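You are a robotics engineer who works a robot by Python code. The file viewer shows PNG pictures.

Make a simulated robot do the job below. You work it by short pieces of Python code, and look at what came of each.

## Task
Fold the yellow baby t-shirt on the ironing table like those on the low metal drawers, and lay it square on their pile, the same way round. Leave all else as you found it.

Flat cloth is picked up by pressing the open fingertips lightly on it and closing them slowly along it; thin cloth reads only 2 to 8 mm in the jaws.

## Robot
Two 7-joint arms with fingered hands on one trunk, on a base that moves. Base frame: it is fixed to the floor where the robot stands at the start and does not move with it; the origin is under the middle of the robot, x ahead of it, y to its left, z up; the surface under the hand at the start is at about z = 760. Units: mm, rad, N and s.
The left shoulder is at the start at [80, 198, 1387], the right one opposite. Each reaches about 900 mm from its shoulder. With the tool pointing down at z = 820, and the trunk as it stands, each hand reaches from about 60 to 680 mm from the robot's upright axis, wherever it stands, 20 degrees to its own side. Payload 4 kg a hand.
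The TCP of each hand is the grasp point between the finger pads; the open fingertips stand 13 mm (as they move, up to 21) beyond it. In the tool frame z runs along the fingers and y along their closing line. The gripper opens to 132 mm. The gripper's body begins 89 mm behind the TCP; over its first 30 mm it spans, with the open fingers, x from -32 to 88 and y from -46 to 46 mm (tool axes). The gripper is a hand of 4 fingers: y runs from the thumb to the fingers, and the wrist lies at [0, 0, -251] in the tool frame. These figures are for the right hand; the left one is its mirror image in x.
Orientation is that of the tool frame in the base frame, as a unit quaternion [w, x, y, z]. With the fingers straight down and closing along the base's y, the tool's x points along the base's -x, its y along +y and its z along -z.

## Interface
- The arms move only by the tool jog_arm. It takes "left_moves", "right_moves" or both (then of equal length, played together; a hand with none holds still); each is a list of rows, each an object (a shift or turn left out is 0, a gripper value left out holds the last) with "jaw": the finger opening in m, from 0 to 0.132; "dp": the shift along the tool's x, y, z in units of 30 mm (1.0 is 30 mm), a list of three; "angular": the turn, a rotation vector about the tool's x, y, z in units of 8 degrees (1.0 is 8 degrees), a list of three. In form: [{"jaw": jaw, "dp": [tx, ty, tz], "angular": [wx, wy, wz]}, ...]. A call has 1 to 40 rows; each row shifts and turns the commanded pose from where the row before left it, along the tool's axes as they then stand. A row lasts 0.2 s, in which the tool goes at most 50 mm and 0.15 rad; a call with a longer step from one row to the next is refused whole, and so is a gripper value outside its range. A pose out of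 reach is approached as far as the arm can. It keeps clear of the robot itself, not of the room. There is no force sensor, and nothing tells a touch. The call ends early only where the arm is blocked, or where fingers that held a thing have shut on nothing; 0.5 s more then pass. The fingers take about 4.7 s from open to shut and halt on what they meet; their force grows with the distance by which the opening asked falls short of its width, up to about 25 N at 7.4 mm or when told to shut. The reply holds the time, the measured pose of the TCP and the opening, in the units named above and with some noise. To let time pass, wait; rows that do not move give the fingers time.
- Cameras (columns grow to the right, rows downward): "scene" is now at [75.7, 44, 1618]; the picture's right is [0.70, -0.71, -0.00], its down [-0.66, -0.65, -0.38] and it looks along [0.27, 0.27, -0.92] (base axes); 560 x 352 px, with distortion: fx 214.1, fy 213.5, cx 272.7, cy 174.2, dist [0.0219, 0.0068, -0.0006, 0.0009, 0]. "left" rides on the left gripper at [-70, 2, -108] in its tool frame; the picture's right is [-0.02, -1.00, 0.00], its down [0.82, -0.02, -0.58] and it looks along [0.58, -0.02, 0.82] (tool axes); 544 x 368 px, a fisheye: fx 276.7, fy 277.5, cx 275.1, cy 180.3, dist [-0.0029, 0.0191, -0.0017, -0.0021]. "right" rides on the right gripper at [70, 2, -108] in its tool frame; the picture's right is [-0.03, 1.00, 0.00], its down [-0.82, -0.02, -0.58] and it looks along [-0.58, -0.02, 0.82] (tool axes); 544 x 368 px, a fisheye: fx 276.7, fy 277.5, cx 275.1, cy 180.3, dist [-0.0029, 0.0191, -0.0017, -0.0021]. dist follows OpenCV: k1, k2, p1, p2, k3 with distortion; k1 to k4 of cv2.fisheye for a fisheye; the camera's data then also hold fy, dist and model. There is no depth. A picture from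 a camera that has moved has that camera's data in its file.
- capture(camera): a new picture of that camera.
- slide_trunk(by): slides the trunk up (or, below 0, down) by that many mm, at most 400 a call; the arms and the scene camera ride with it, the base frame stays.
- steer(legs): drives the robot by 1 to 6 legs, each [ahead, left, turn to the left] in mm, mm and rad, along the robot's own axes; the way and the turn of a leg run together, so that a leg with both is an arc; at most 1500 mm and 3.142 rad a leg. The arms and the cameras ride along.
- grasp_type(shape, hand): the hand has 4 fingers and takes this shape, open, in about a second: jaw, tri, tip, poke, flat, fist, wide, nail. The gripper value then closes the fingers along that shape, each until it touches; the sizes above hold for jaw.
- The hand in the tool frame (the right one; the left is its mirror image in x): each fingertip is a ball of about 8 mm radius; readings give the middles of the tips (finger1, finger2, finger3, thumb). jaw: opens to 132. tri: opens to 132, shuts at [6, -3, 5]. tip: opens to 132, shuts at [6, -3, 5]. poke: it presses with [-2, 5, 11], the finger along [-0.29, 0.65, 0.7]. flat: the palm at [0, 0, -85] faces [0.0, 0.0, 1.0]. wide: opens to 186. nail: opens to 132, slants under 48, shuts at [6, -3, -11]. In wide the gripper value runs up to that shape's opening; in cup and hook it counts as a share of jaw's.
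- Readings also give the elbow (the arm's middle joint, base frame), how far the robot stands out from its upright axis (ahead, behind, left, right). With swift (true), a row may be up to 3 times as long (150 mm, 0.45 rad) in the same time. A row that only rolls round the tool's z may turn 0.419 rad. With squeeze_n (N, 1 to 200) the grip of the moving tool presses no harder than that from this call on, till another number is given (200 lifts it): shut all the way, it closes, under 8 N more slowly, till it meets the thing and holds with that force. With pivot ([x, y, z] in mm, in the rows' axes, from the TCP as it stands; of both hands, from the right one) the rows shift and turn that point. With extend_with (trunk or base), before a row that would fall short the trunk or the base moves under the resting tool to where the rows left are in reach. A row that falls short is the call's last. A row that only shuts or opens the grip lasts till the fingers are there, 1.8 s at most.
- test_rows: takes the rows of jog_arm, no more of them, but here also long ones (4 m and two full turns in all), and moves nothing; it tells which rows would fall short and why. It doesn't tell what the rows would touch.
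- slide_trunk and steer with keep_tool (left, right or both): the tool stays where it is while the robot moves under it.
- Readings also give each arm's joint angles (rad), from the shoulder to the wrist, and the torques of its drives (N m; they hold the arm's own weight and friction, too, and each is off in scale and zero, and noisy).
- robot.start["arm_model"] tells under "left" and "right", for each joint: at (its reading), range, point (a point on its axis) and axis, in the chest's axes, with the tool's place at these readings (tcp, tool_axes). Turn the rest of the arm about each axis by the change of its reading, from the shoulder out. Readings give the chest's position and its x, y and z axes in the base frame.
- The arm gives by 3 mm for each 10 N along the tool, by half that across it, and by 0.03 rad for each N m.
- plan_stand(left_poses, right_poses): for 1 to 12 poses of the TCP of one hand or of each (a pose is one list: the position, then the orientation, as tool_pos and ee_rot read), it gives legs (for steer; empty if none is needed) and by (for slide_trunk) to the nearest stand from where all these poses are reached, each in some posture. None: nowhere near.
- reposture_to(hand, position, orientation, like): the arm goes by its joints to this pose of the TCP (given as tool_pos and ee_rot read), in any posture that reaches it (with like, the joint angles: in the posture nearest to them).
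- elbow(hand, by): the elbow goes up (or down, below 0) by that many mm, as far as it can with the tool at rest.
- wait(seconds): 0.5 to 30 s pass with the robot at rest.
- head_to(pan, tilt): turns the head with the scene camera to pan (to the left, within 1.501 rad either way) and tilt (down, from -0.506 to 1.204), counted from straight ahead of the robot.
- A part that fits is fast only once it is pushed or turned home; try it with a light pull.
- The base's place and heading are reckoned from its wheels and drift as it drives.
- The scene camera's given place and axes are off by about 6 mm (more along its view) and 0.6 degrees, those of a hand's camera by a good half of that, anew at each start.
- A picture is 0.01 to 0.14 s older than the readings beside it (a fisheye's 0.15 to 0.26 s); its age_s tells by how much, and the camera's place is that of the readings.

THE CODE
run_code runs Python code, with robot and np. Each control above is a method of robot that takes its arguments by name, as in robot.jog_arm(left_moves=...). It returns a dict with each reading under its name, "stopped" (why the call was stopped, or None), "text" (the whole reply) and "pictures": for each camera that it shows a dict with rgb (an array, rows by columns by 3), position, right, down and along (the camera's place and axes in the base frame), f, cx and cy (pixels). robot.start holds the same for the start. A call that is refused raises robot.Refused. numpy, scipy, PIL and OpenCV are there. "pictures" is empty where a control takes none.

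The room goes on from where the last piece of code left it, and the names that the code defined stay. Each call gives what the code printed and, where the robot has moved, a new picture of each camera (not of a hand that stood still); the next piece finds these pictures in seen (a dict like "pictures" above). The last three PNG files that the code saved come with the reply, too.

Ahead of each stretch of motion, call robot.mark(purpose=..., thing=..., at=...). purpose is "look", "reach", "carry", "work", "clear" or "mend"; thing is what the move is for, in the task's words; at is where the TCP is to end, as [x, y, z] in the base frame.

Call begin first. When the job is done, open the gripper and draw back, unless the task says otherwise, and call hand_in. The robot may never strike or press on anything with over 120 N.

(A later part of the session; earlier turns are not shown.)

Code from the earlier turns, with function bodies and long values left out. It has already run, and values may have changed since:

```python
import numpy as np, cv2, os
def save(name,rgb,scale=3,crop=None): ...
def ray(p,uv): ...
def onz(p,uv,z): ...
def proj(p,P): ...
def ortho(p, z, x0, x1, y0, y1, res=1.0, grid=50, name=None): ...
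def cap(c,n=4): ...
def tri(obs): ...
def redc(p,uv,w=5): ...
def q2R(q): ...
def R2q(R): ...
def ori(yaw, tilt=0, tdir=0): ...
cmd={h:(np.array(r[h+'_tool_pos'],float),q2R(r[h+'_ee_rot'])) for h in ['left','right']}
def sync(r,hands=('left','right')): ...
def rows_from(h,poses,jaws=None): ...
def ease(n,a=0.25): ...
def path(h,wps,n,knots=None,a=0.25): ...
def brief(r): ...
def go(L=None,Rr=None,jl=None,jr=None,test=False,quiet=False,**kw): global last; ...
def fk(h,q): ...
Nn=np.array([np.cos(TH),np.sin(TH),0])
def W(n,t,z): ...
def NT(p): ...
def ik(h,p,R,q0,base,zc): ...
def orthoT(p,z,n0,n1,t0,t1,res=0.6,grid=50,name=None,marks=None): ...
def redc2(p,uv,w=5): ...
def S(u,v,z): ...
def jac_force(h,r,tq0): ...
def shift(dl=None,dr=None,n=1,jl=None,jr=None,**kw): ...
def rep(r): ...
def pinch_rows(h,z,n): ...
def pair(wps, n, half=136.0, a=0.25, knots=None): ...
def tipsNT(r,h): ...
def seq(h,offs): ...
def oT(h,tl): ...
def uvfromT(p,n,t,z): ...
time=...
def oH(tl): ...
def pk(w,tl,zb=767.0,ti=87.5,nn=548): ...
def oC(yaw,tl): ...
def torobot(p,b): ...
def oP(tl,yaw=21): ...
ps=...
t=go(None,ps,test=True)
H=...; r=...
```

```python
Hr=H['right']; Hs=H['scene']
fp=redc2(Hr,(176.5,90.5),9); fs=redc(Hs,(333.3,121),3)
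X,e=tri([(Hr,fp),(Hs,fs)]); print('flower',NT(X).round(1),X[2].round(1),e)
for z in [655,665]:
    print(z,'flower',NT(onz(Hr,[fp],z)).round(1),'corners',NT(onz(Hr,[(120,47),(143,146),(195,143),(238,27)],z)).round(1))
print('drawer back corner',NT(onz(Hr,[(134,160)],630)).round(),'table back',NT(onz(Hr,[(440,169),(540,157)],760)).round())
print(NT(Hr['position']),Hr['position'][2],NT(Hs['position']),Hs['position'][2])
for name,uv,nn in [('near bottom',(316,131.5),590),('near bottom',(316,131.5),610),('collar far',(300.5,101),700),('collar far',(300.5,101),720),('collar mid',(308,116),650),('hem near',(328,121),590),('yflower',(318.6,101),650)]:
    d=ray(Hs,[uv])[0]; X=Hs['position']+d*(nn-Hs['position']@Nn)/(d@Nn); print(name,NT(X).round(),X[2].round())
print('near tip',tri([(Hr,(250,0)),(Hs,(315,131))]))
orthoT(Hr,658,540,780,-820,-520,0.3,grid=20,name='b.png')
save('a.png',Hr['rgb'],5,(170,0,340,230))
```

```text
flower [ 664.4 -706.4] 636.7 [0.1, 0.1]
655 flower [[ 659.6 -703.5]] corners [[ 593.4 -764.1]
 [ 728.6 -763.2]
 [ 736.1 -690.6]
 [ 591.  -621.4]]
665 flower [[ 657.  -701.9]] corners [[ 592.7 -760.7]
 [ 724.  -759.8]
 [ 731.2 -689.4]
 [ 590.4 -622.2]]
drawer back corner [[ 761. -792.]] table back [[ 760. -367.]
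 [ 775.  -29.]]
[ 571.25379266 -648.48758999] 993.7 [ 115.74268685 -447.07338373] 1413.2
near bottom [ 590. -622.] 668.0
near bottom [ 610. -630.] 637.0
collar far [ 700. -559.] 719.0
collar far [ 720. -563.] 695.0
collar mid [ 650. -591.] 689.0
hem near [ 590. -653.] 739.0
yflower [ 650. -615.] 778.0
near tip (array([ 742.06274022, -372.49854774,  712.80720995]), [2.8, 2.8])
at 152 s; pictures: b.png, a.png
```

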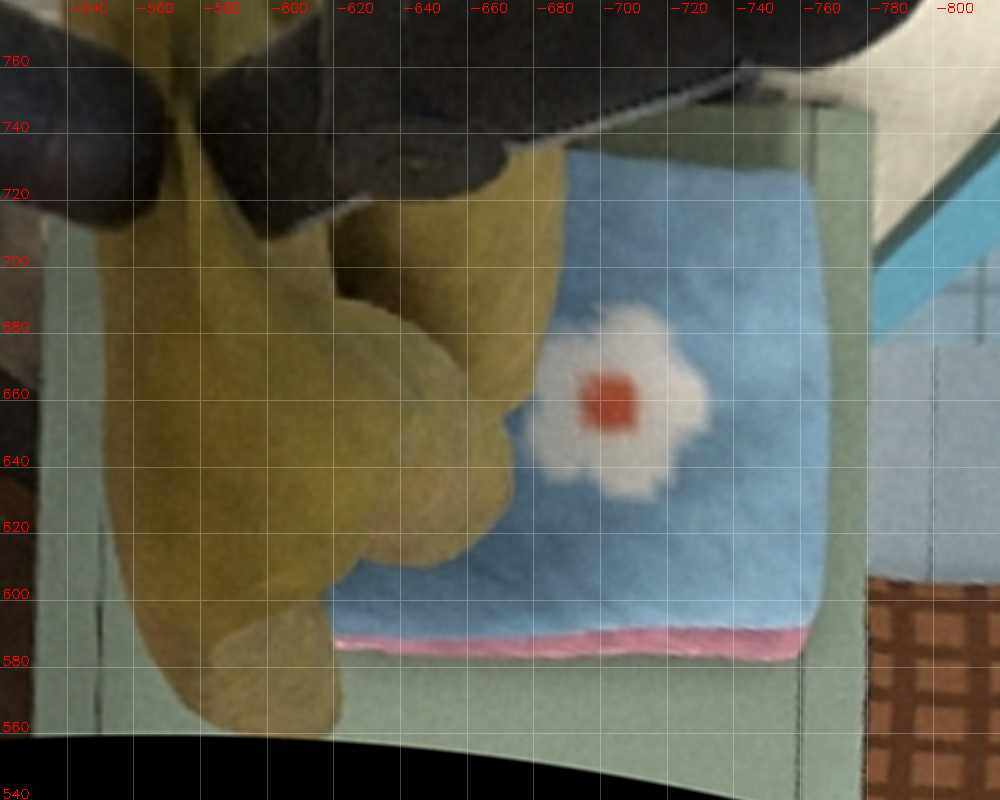

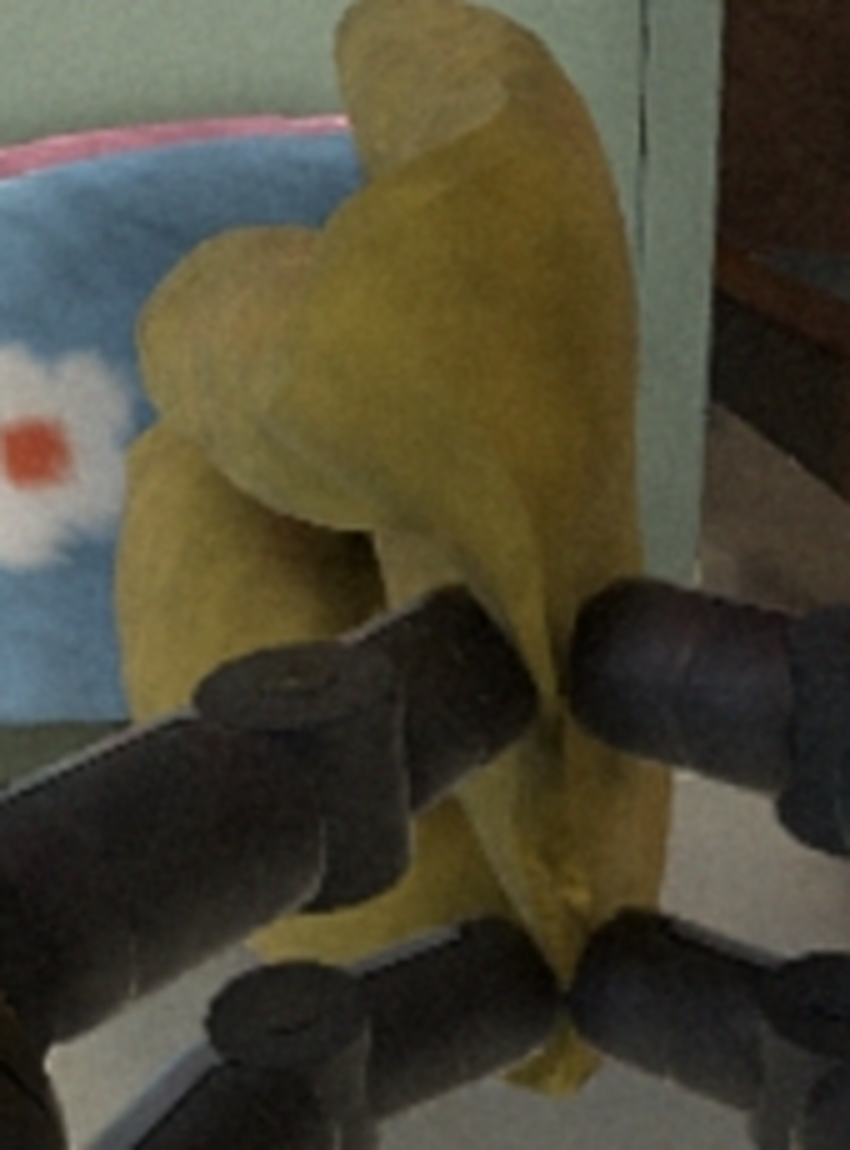

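```python
ps=path('right',[(W(662,-612,855),oP(25)),(W(668,-622,818),oP(30))],12,a=0.25)
t=go(None,ps,test=True)
if 'every row is in reach' in t['text']:
    robot.mark(purpose="carry",thing="folded yellow baby t-shirt",at=[float(x) for x in W(660,-768,695)])
    r=go(None,ps); time.sleep(0.4)
    H={c:cap(c,1) for c in ['right','scene']}
    save('a.png',H['right']['rgb'],3.5,(80,0,440,280)); save('c.png',H['scene']['rgb'],10,(270,70,390,170))
```

```text
right_moves 12 max step 10.9 max turn 0.038
every row is in reach
right fingertips at the last pose, as now bent (base frame): [[826.0, -345.0, 819.0], [859.0, -332.0, 820.0], [864.0, -344.0, 812.0], [831.0, -357.0, 811.0]]
t 155.6 stopped None base [181.7, -406.9, 0.364] chest [183.6, -408.7, 1184.3]
left [389.6, -45.4, 844.5] err [ 0.2 -0.2 -0.3] rot err [0.001 0.002 0.   ] w 11.8 q [0.429, -0.632, 0.576, 2.447, 1.36, -2.747, 0.876] tq [-0.58, -0.13, 5.99, 6.04, 0.28, 0.19, -0.22]
right [845.2, -345.5, 816.8] err [ 0.5  0.2 -1.2] rot err [-0.002 -0.004  0.003] w 10.7 q [0.18, 0.682, 0.321, 0.822, 2.766, 2.405, 0.621] tq [-0.77, 18.14, 14.93, 3.76, 0.49, 0.52, 0.16]
at 156 s; pictures: scene, right, a.png, c.png
```

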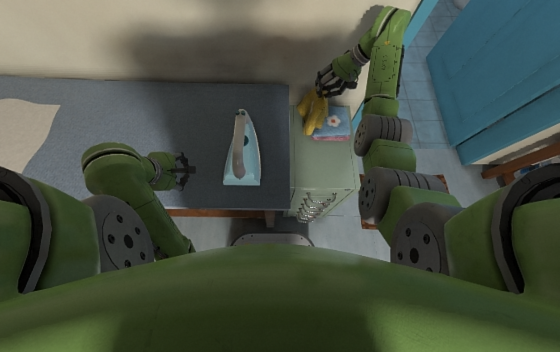

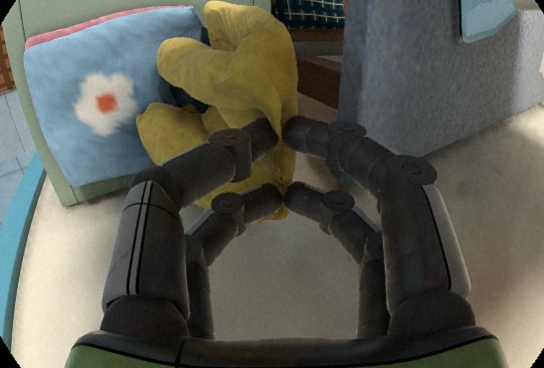

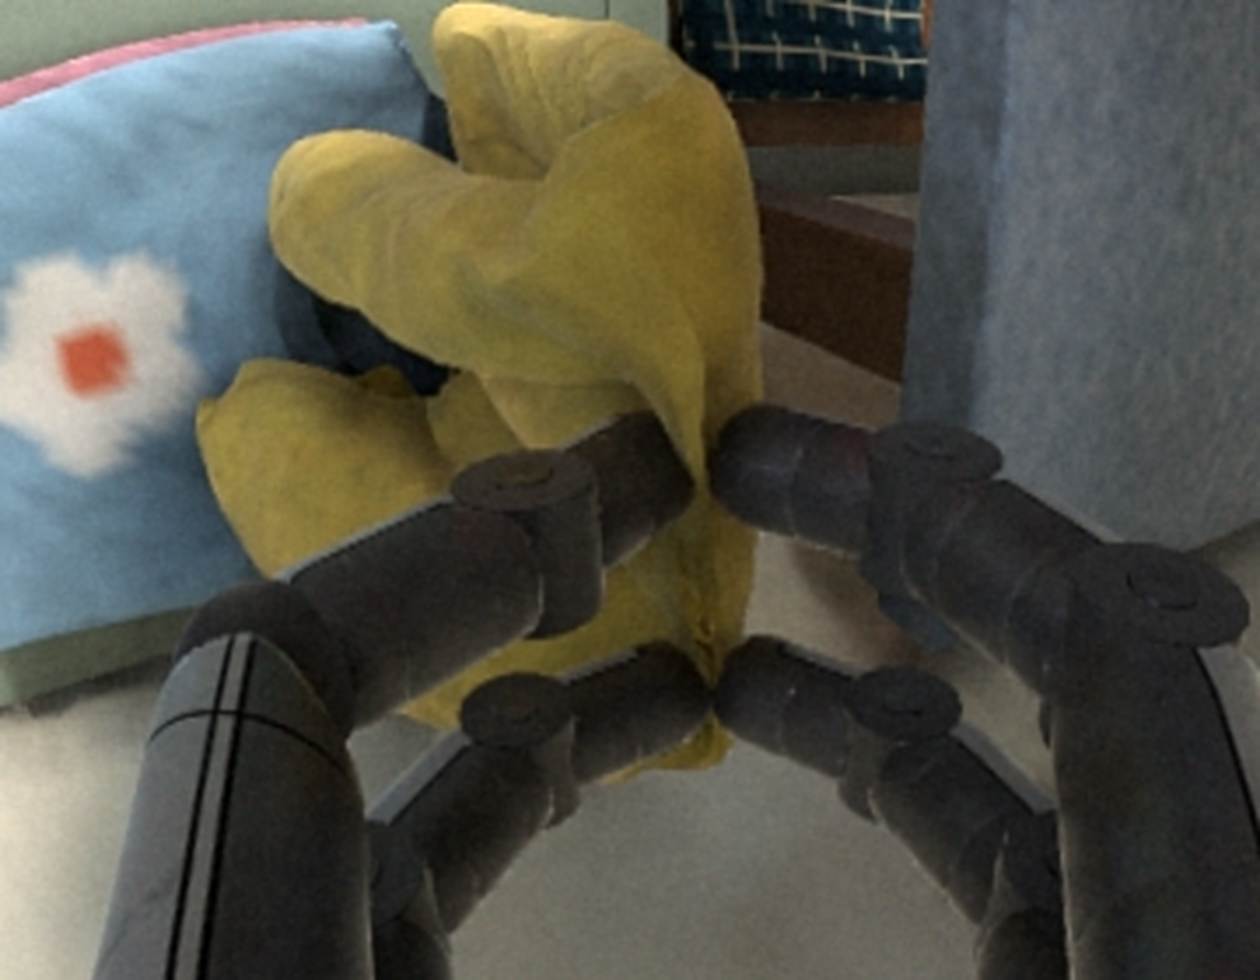

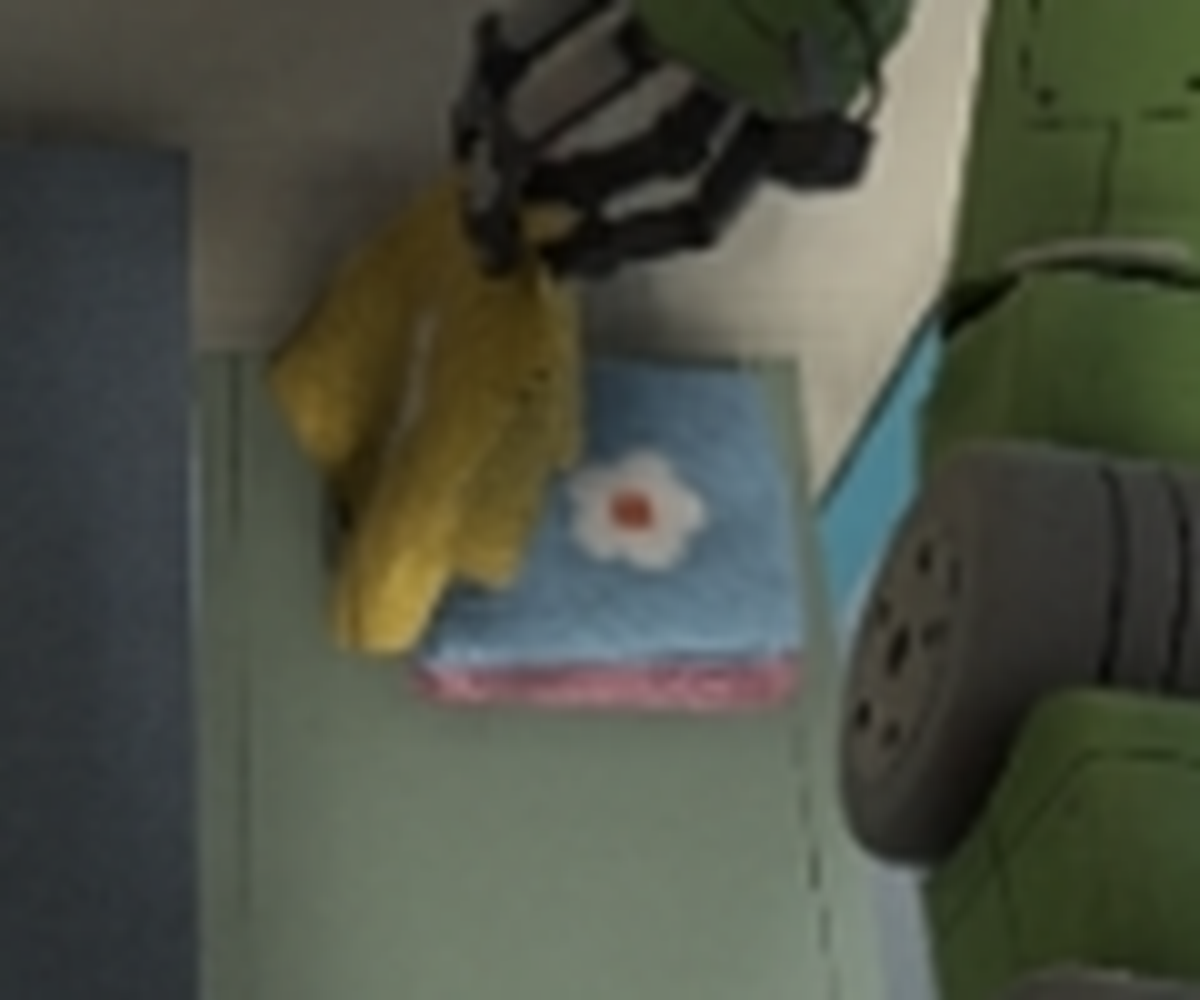

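```python
Hr=H['right']; Hs=H['scene']
for name,a_,b_ in [('far hem',(138,117),(327.5,116.3)),('near hem',(160,44),(320.5,128.3)),('chest near',(208,4),(309.5,135)),('flower',(106.5,103),(333,121))]:
    X,e=tri([(Hr,a_),(Hs,b_)]); print(name,NT(X).round(),X[2].round(),e)
```

```text
far hem [ 683. -680.] 645.0 [3.2, 3.2]
near hem [ 620. -646.] 648.0 [1.4, 1.4]
chest near [ 589. -598.] 647.0 [1.8, 1.8]
flower [ 665. -706.] 634.0 [1.2, 1.2]
at 156 s; pictures: none, as the robot has not moved
```

```python
fp2=redc2(Hr,(106.5,103),12)
for z in [630,640,650,660,670]:
    a_=NT(onz(Hr,[fp2],z))[0]; b_=np.array([659.6,-703.5])+(z-655)*np.array([-0.26,0.16]); print(z,a_.round(1),b_.round(1),(a_-b_).round(1))
print('fold corners',[NT(onz(Hr,[(24,50),(57,186)],z)).round() for z in (640,650)])
print('flower size check')
orthoT(Hr,645,560,780,-800,-560,0.25,grid=20,name='b.png');
```

```text
630 [ 666.  -706.2] [ 666.1 -707.5] [-0.1  1.3]
640 [ 663.6 -705.2] [ 663.5 -705.9] [0.1 0.7]
650 [ 661.3 -704.1] [ 660.9 -704.3] [0.4 0.2]
660 [ 658.9 -703.1] [ 658.3 -702.7] [ 0.6 -0.4]
670 [ 656.5 -702. ] [ 655.7 -701.1] [ 0.8 -0.9]
fold corners [array([[ 593., -769.],
       [ 731., -784.]]), array([[ 593., -766.],
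       [ 726., -780.]])]
flower size check
at 156 s; pictures: b.png
```

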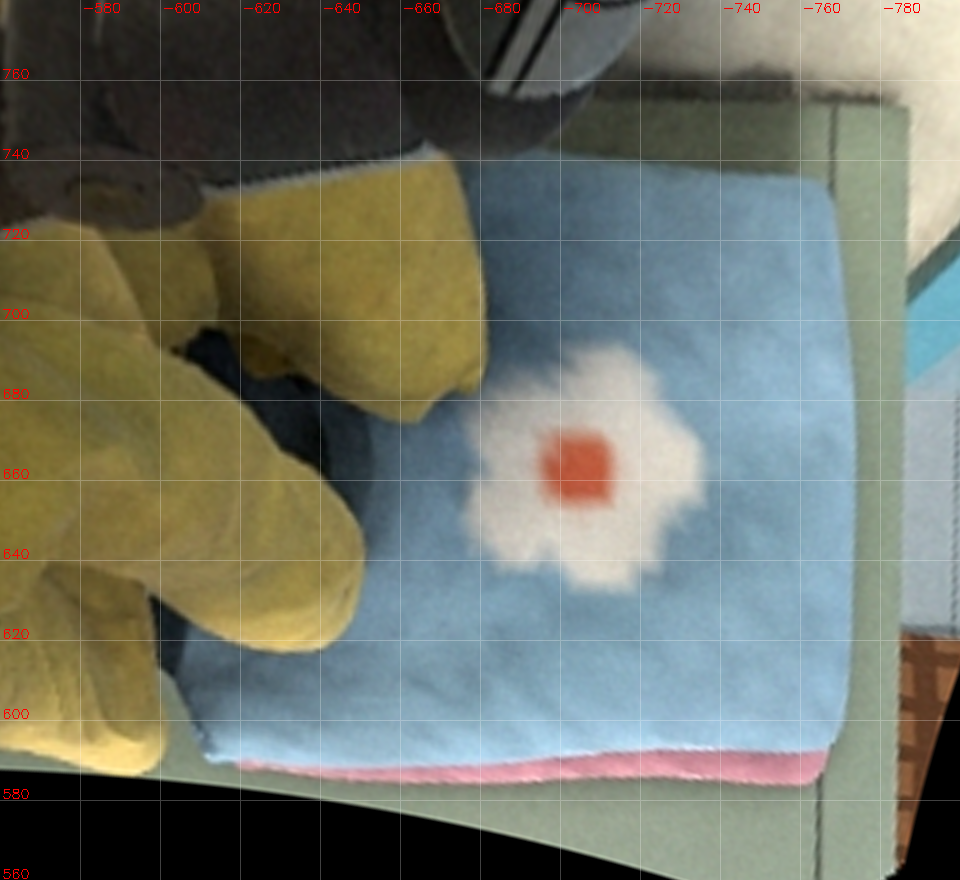

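```python
ps=path('right',[(W(668,-580,815),oP(30)),(W(668,-590,800),oP(30)),(W(667,-660,798),oP(30)),(W(664,-735,762),oP(28))],20,np.cumsum([0,55,35,70,85]),a=0.15)
t=go(None,ps,test=True)
if 'every row is in reach' in t['text']:
    r=go(None,ps); time.sleep(0.4)
    H={c:cap(c,1) for c in ['right','scene']}
    save('a.png',H['right']['rgb'],3.5,(120,0,480,280)); save('c.png',H['scene']['rgb'],10,(270,70,390,170))
```

```text
right_moves 20 max step 16.7 max turn 0.006
every row is in reach
right fingertips at the last pose, as now bent (base frame): [[862.0, -452.0, 763.0], [895.0, -438.0, 764.0], [900.0, -451.0, 756.0], [868.0, -464.0, 755.0]]
t 160.3 stopped None base [181.7, -406.9, 0.364] chest [183.7, -409.0, 1184.3]
left [389.7, -45.6, 844.7] err [ 0.3 -0.4 -0.1] rot err [0.001 0.002 0.   ] w 11.8 q [0.429, -0.632, 0.576, 2.447, 1.36, -2.747, 0.876] tq [-0.65, -0.22, 5.86, 5.98, 0.28, 0.2, -0.23]
right [881.8, -452.5, 761.8] err [ 0.9  0.3 -0.2] rot err [-0.004  0.001  0.003] w 10.7 q [0.356, 0.885, 0.113, 0.588, 2.838, 2.176, 0.49] tq [-0.55, 20.11, 14.55, 3.36, 0.45, 0.47, 0.15]
at 161 s; pictures: scene, right, a.png, c.png
```

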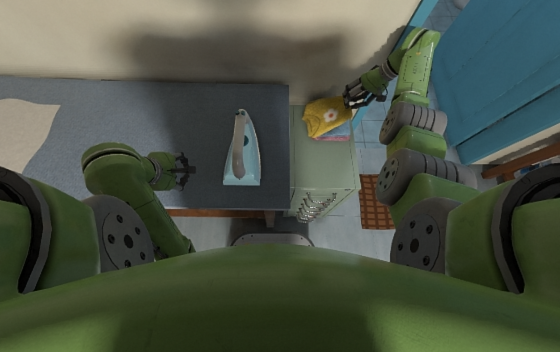

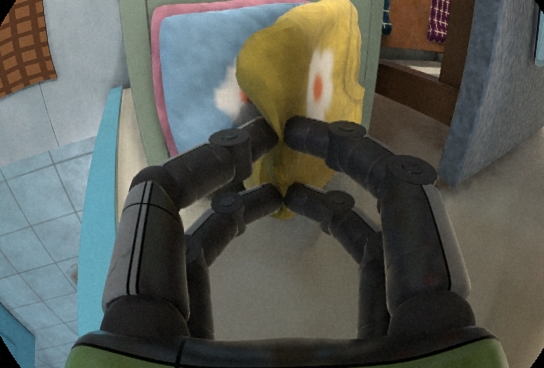

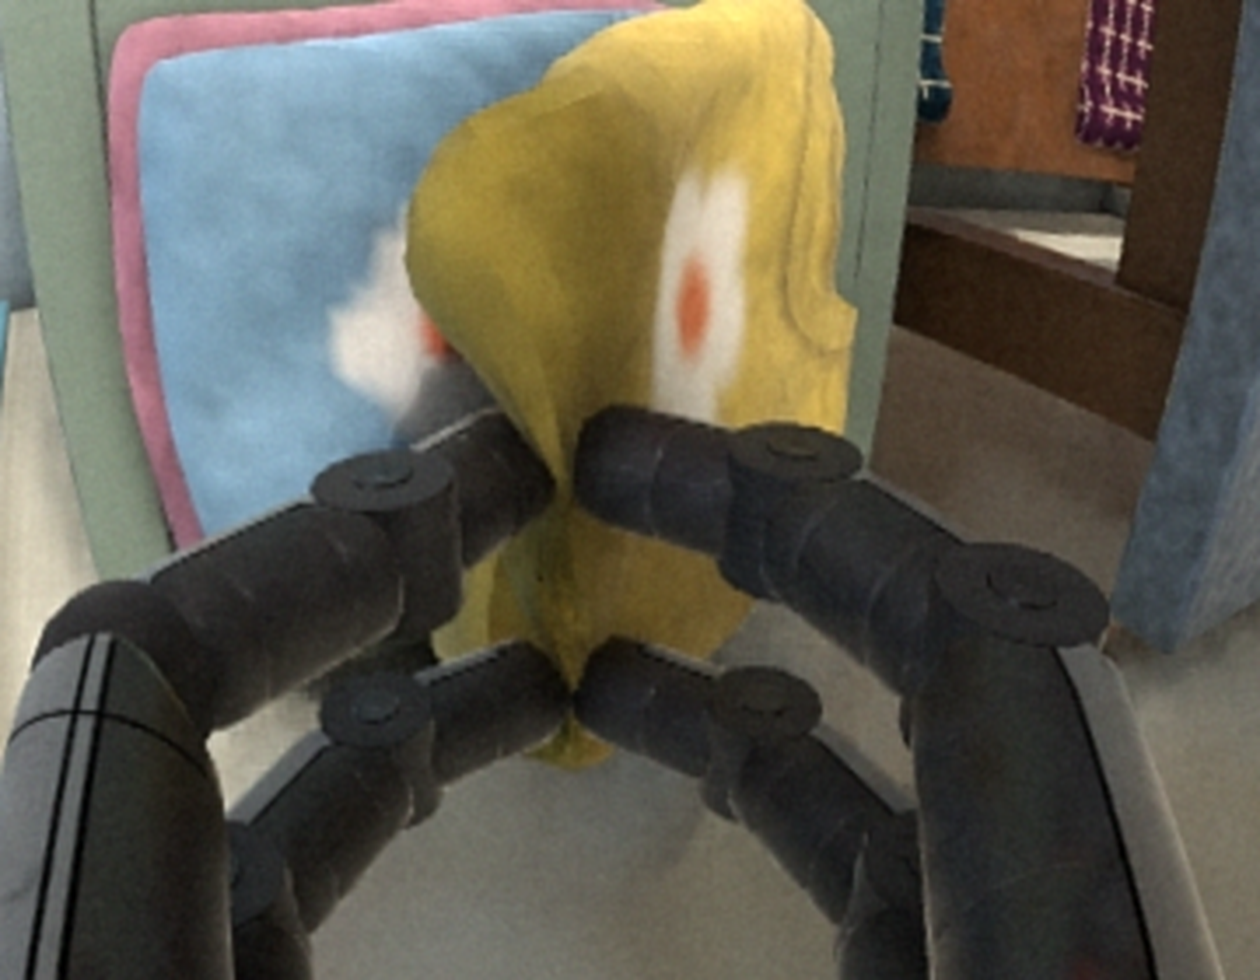

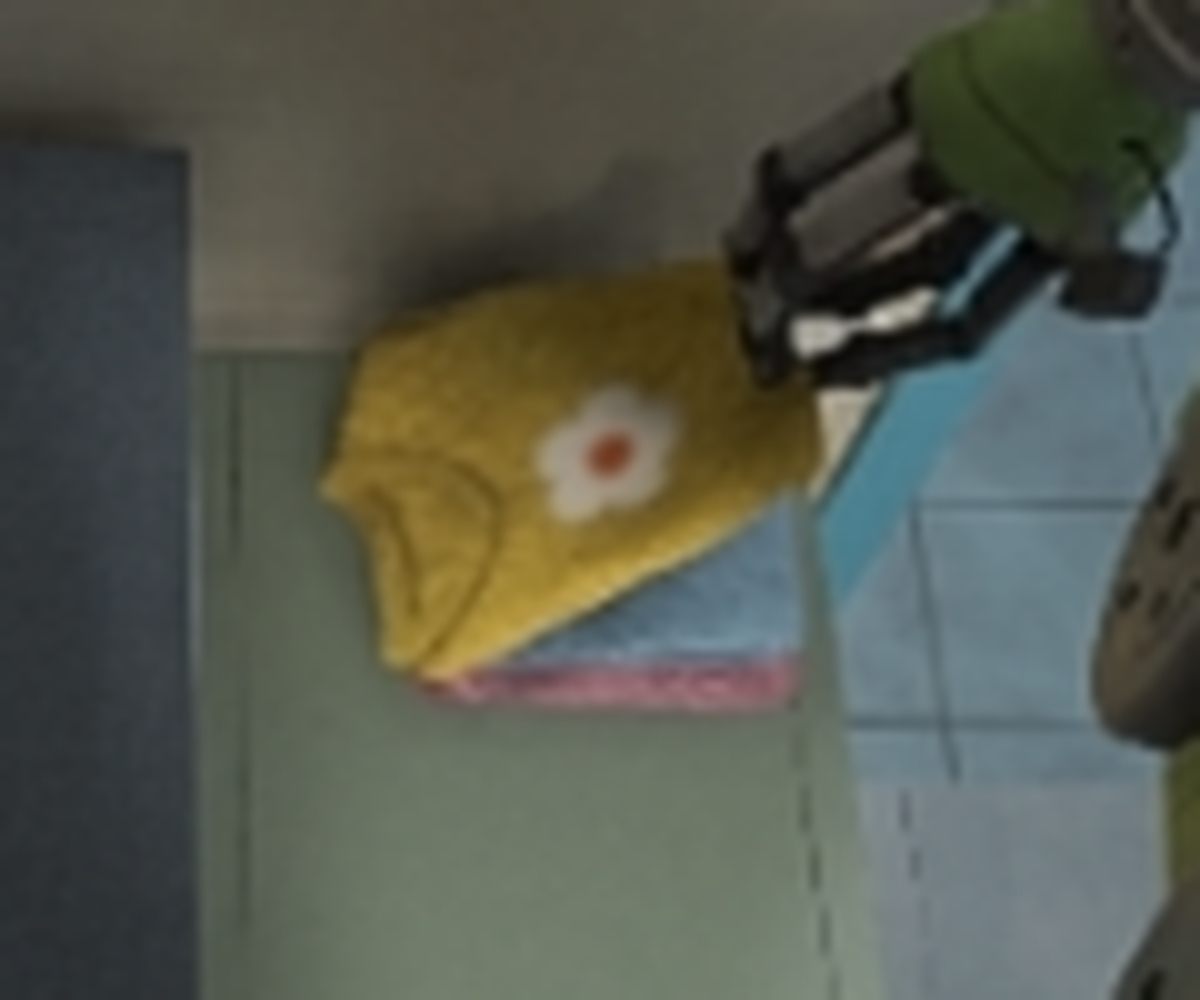

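```python
Hr=H['right']; Hs=H['scene']
def sc(u,v): return (270+u/10-0.5,70+v/10-0.5)
print('tips, far shoulder, near shoulder',NT(onz(Hs,[sc(322,487),sc(385,662),sc(365,345),sc(440,678)],650)).round())
print('pile near corners',NT(onz(Hs,[sc(430,665),sc(803,650)],640)).round())
X,e=tri([(Hr,(318,87.5)),(Hs,sc(610,453))]); print('y flower',NT(X).round(),X[2].round(),e)
print('pile',NT(onz(Hr,[(161,18),(178,155),(305,4)],648)).round())
for tl in [24,20,16]:
    ps=path('right',[(W(659,-765,722),oP((28+tl)/2)),(W(656,-776,692),oP(tl))],9,a=0.25)
    t=go(None,ps,test=True)
    if 'every row is in reach' in t['text']: break
print(tl)
```

```text
tips, far shoulder, near shoulder [[ 668. -571.]
 [ 582. -593.]
 [ 742. -594.]
 [ 575. -615.]]
pile near corners [[ 587. -613.]
 [ 593. -769.]]
y flower [ 646. -676.] 706.0 [2.7, 2.7]
pile [[ 594. -766.]
 [ 704. -770.]
 [ 590. -648.]]
right_moves 9 max step 11.9 max turn 0.013
right hand would fall short: row 4, 5, 6, 8 (row 4: joint 5 at its end (1 is at the shoulder); short by 5.0 mm and 0.0 rad; the last pose is in reach with the trunk moved by -50.0 mm; with extend_with the robot looks for a place from which the rows are in reach)
right fingertips at the last pose, as now bent (base frame): [[869.0, -493.0, 693.0], [902.0, -480.0, 693.0], [907.0, -492.0, 687.0], [875.0, -505.0, 686.0]]
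right_moves 9 max step 11.9 max turn 0.025
every row is in reach
right fingertips at the last pose, as now bent (base frame): [[869.0, -493.0, 692.0], [902.0, -480.0, 692.0], [908.0, -493.0, 687.0], [875.0, -506.0, 686.0]]
20
at 165 s; pictures: scene
```

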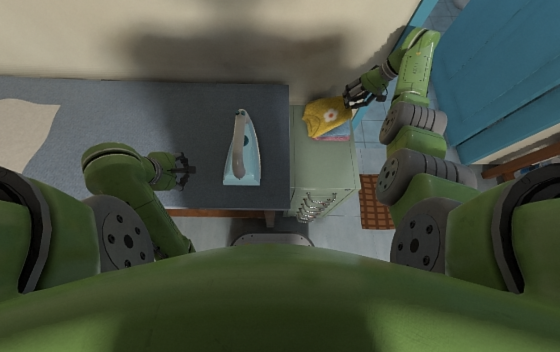

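```python
ps=path('right',[(W(668,-764,730),oP(24,13)),(W(662,-776,694),oP(20,13))],10,a=0.25)
t=go(None,ps,test=True)
if 'every row is in reach' in t['text']:
    r=go(None,ps); time.sleep(0.4)
    H={c:cap(c,1) for c in ['right','scene']}
    save('a.png',H['right']['rgb'],3,(130,0,544,300)); save('c.png',H['scene']['rgb'],10,(270,70,390,170)); orthoT(H['scene'],660,520,800,-840,-520,0.35,grid=20,name='b.png')
```

```text
right_moves 10 max step 11.1 max turn 0.036
right hand would fall short: row 9 (row 9: joint 5 at its end (1 is at the shoulder); short by 9.0 mm and 0.0 rad; another posture of the arm reaches the last pose; with extend_with the robot looks for a place from which the rows are in reach)
right fingertips at the last pose, as now bent (base frame): [[875.0, -488.0, 694.0], [910.0, -479.0, 694.0], [913.0, -493.0, 689.0], [879.0, -502.0, 688.0]]
at 167 s; pictures: scene
```

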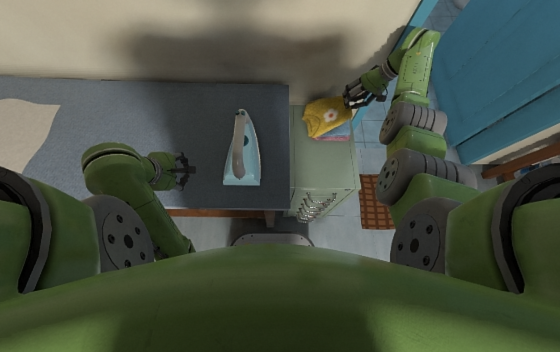

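```python
for tl in [17,14,11]:
    ps=path('right',[(W(668,-764,730),oP(tl+4,13)),(W(662,-776,694),oP(tl,13))],10,a=0.25)
    t=go(None,ps,test=True)
    if 'every row is in reach' in t['text']: break
print(tl)
if 'every row is in reach' in t['text']:
    r=go(None,ps); time.sleep(0.4)
    H={c:cap(c,1) for c in ['right','scene']}
    save('a.png',H['right']['rgb'],3,(130,0,544,300)); save('c.png',H['scene']['rgb'],10,(270,70,390,170)); orthoT(H['scene'],660,520,800,-840,-520,0.35,grid=20,name='b.png')
```

```text
right_moves 10 max step 12.3 max turn 0.04
every row is in reach
right fingertips at the last pose, as now bent (base frame): [[875.0, -488.0, 694.0], [910.0, -479.0, 694.0], [913.0, -493.0, 690.0], [879.0, -502.0, 688.0]]
17
t 169.7 stopped None base [181.7, -406.9, 0.364] chest [183.7, -409.1, 1184.3]
left [389.8, -45.7, 844.7] err [ 0.4 -0.5 -0.1] rot err [0.001 0.002 0.   ] w 11.8 q [0.429, -0.632, 0.576, 2.447, 1.36, -2.747, 0.876] tq [-0.64, -0.03, 5.87, 5.98, 0.29, 0.19, -0.22]
right [894.4, -491.3, 693.1] err [ 0.8  0.6 -0.9] rot err [ 0.007 -0.001  0.004] w 10.7 q [0.36, 0.88, 0.01, 0.585, 2.84, 1.871, 0.728] tq [-0.54, 19.55, 15.07, 3.87, 0.11, 0.4, 0.04]
at 170 s; pictures: scene, right, a.png, c.png, b.png
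```

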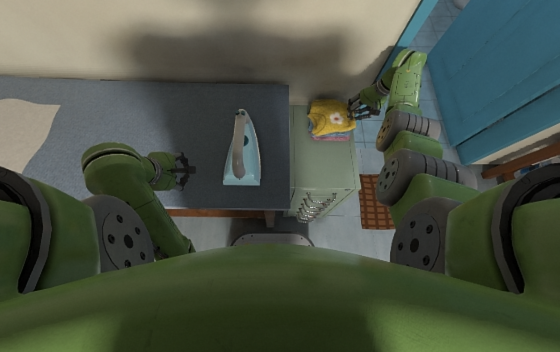

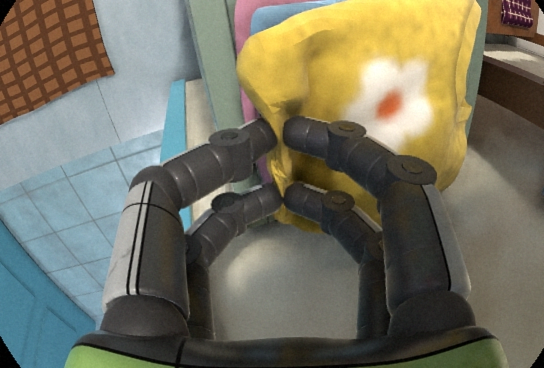

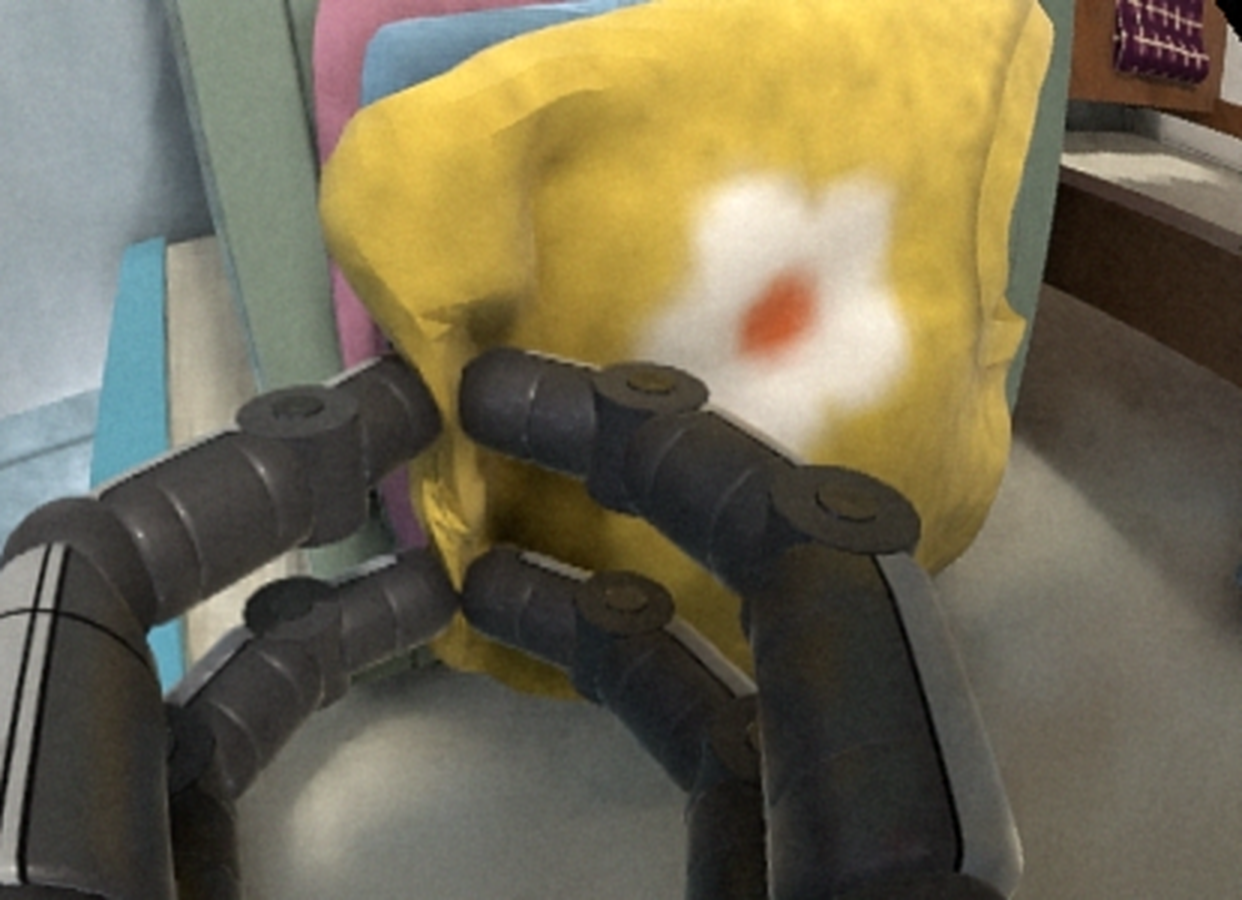

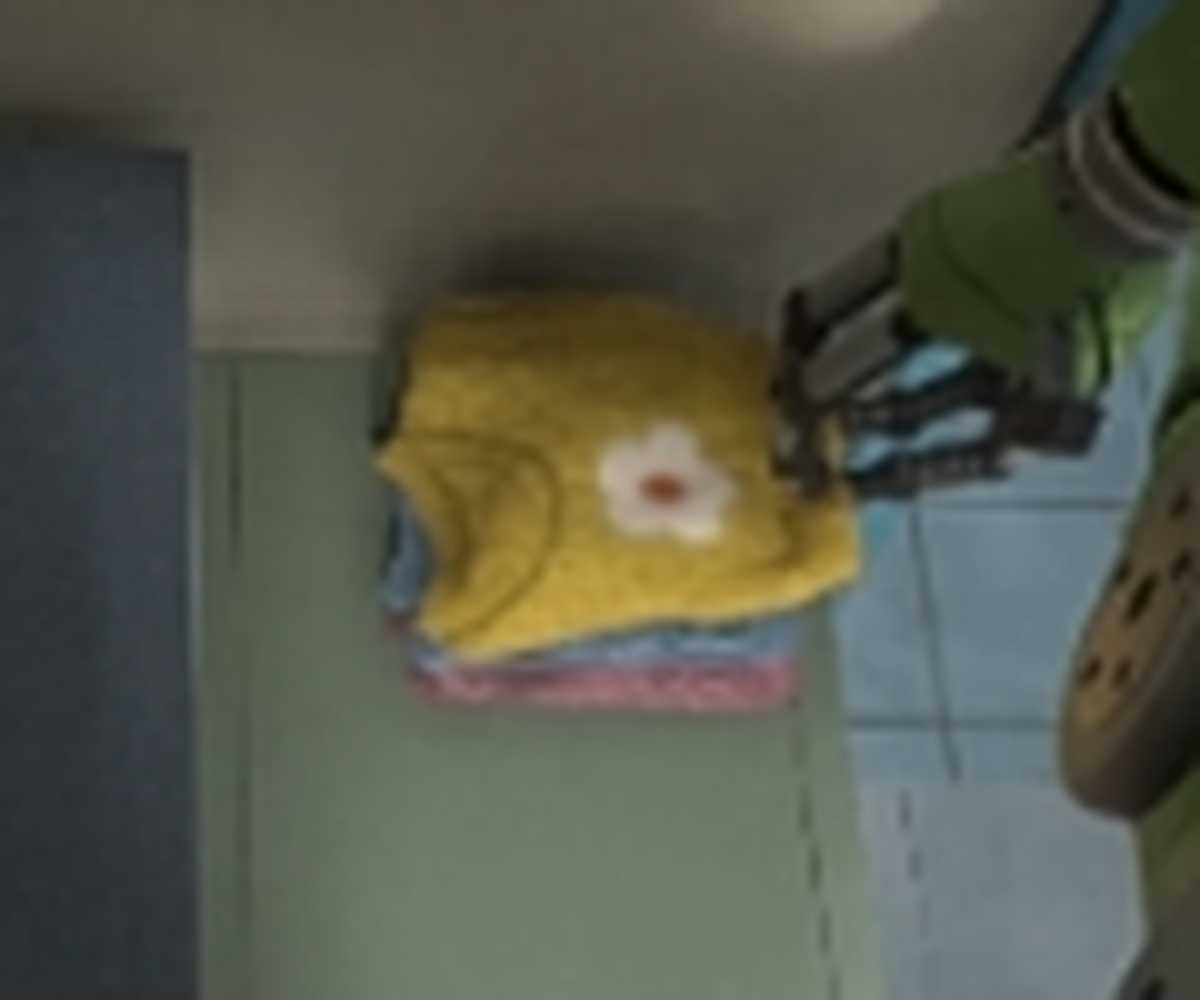

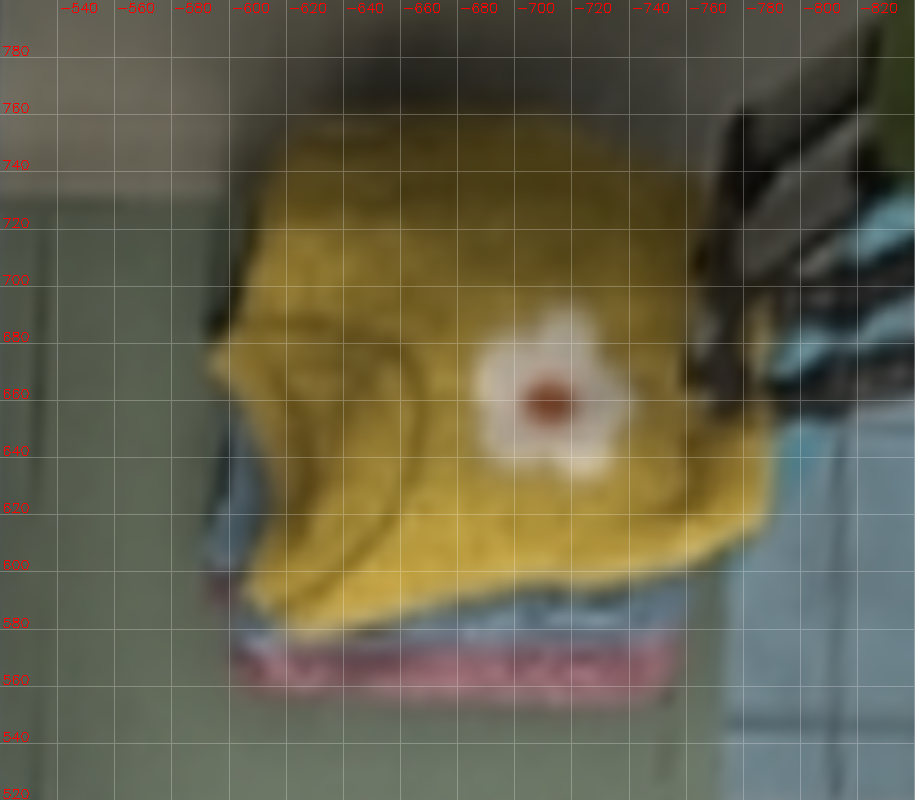

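```python
ps=path('right',[(W(658,-764,680),oP(16,17))],4,a=0.3); js=[None]*4
pA=ps[-1]
ps+=[(W(658,-767,681),pA[1]),(W(658,-770,682),pA[1]),(W(658,-771,683),pA[1])]; js+=[18,24,None]
sv=cmd['right']; cmd['right']=ps[-1]
ps2=path('right',[(W(657,-775,720),oP(12,19)),(W(645,-735,790),oP(5)),(W(625,-685,825),oP(0))],15,a=0.25); cmd['right']=sv
js2=[None,None,None,90]+[None]*11
t=go(None,ps+ps2,None,js+js2,test=True)
if 'every row is in reach' in t['text']:
    r=go(None,ps[:4],None,js[:4],quiet=True)
    robot.mark(purpose="clear",thing="folded yellow baby t-shirt",at=[float(x) for x in ps2[-1][0]])
    r=go(None,ps[4:]+ps2,None,js[4:]+js2); time.sleep(1.0)
    H={c:cap(c,4) for c in ['right','scene']}
    save('a.png',H['right']['rgb'],5,(150,0,410,220)); save('c.png',H['scene']['rgb'],10,(270,70,390,170)); orthoT(H['right'],670,540,780,-820,-550,0.28,grid=20,name='b.png')
```

```text
right_moves 22 max step 16.8 max turn 0.031
every row is in reach
right fingertips at the last pose, as now bent (base frame): [[808.0, -419.0, 822.0], [841.0, -405.0, 822.0], [847.0, -420.0, 822.0], [814.0, -433.0, 821.0]]
t 175.1 stopped None base [181.7, -406.9, 0.364] chest [183.2, -408.5, 1184.3]
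left [389.6, -45.2, 844.5] err [ 0.2  0.  -0.3] rot err [0. 0. 0.] w 11.8 q [0.429, -0.63, 0.576, 2.447, 1.36, -2.747, 0.878] tq [-0.5, -0.13, 5.86, 6.14, 0.3, 0.21, -0.24]
right [827.2, -418.5, 824.5] err [ 0.4  1.4 -0.5] rot err [-0.003  0.004 -0.   ] w 89.9 q [0.075, 0.386, 0.707, 0.906, 2.021, 2.665, 0.37] tq [-0.99, 17.07, 14.33, 3.37, -0.04, 0.23, -0.01]
at 175 s; pictures: scene, right, a.png, c.png, b.png
```

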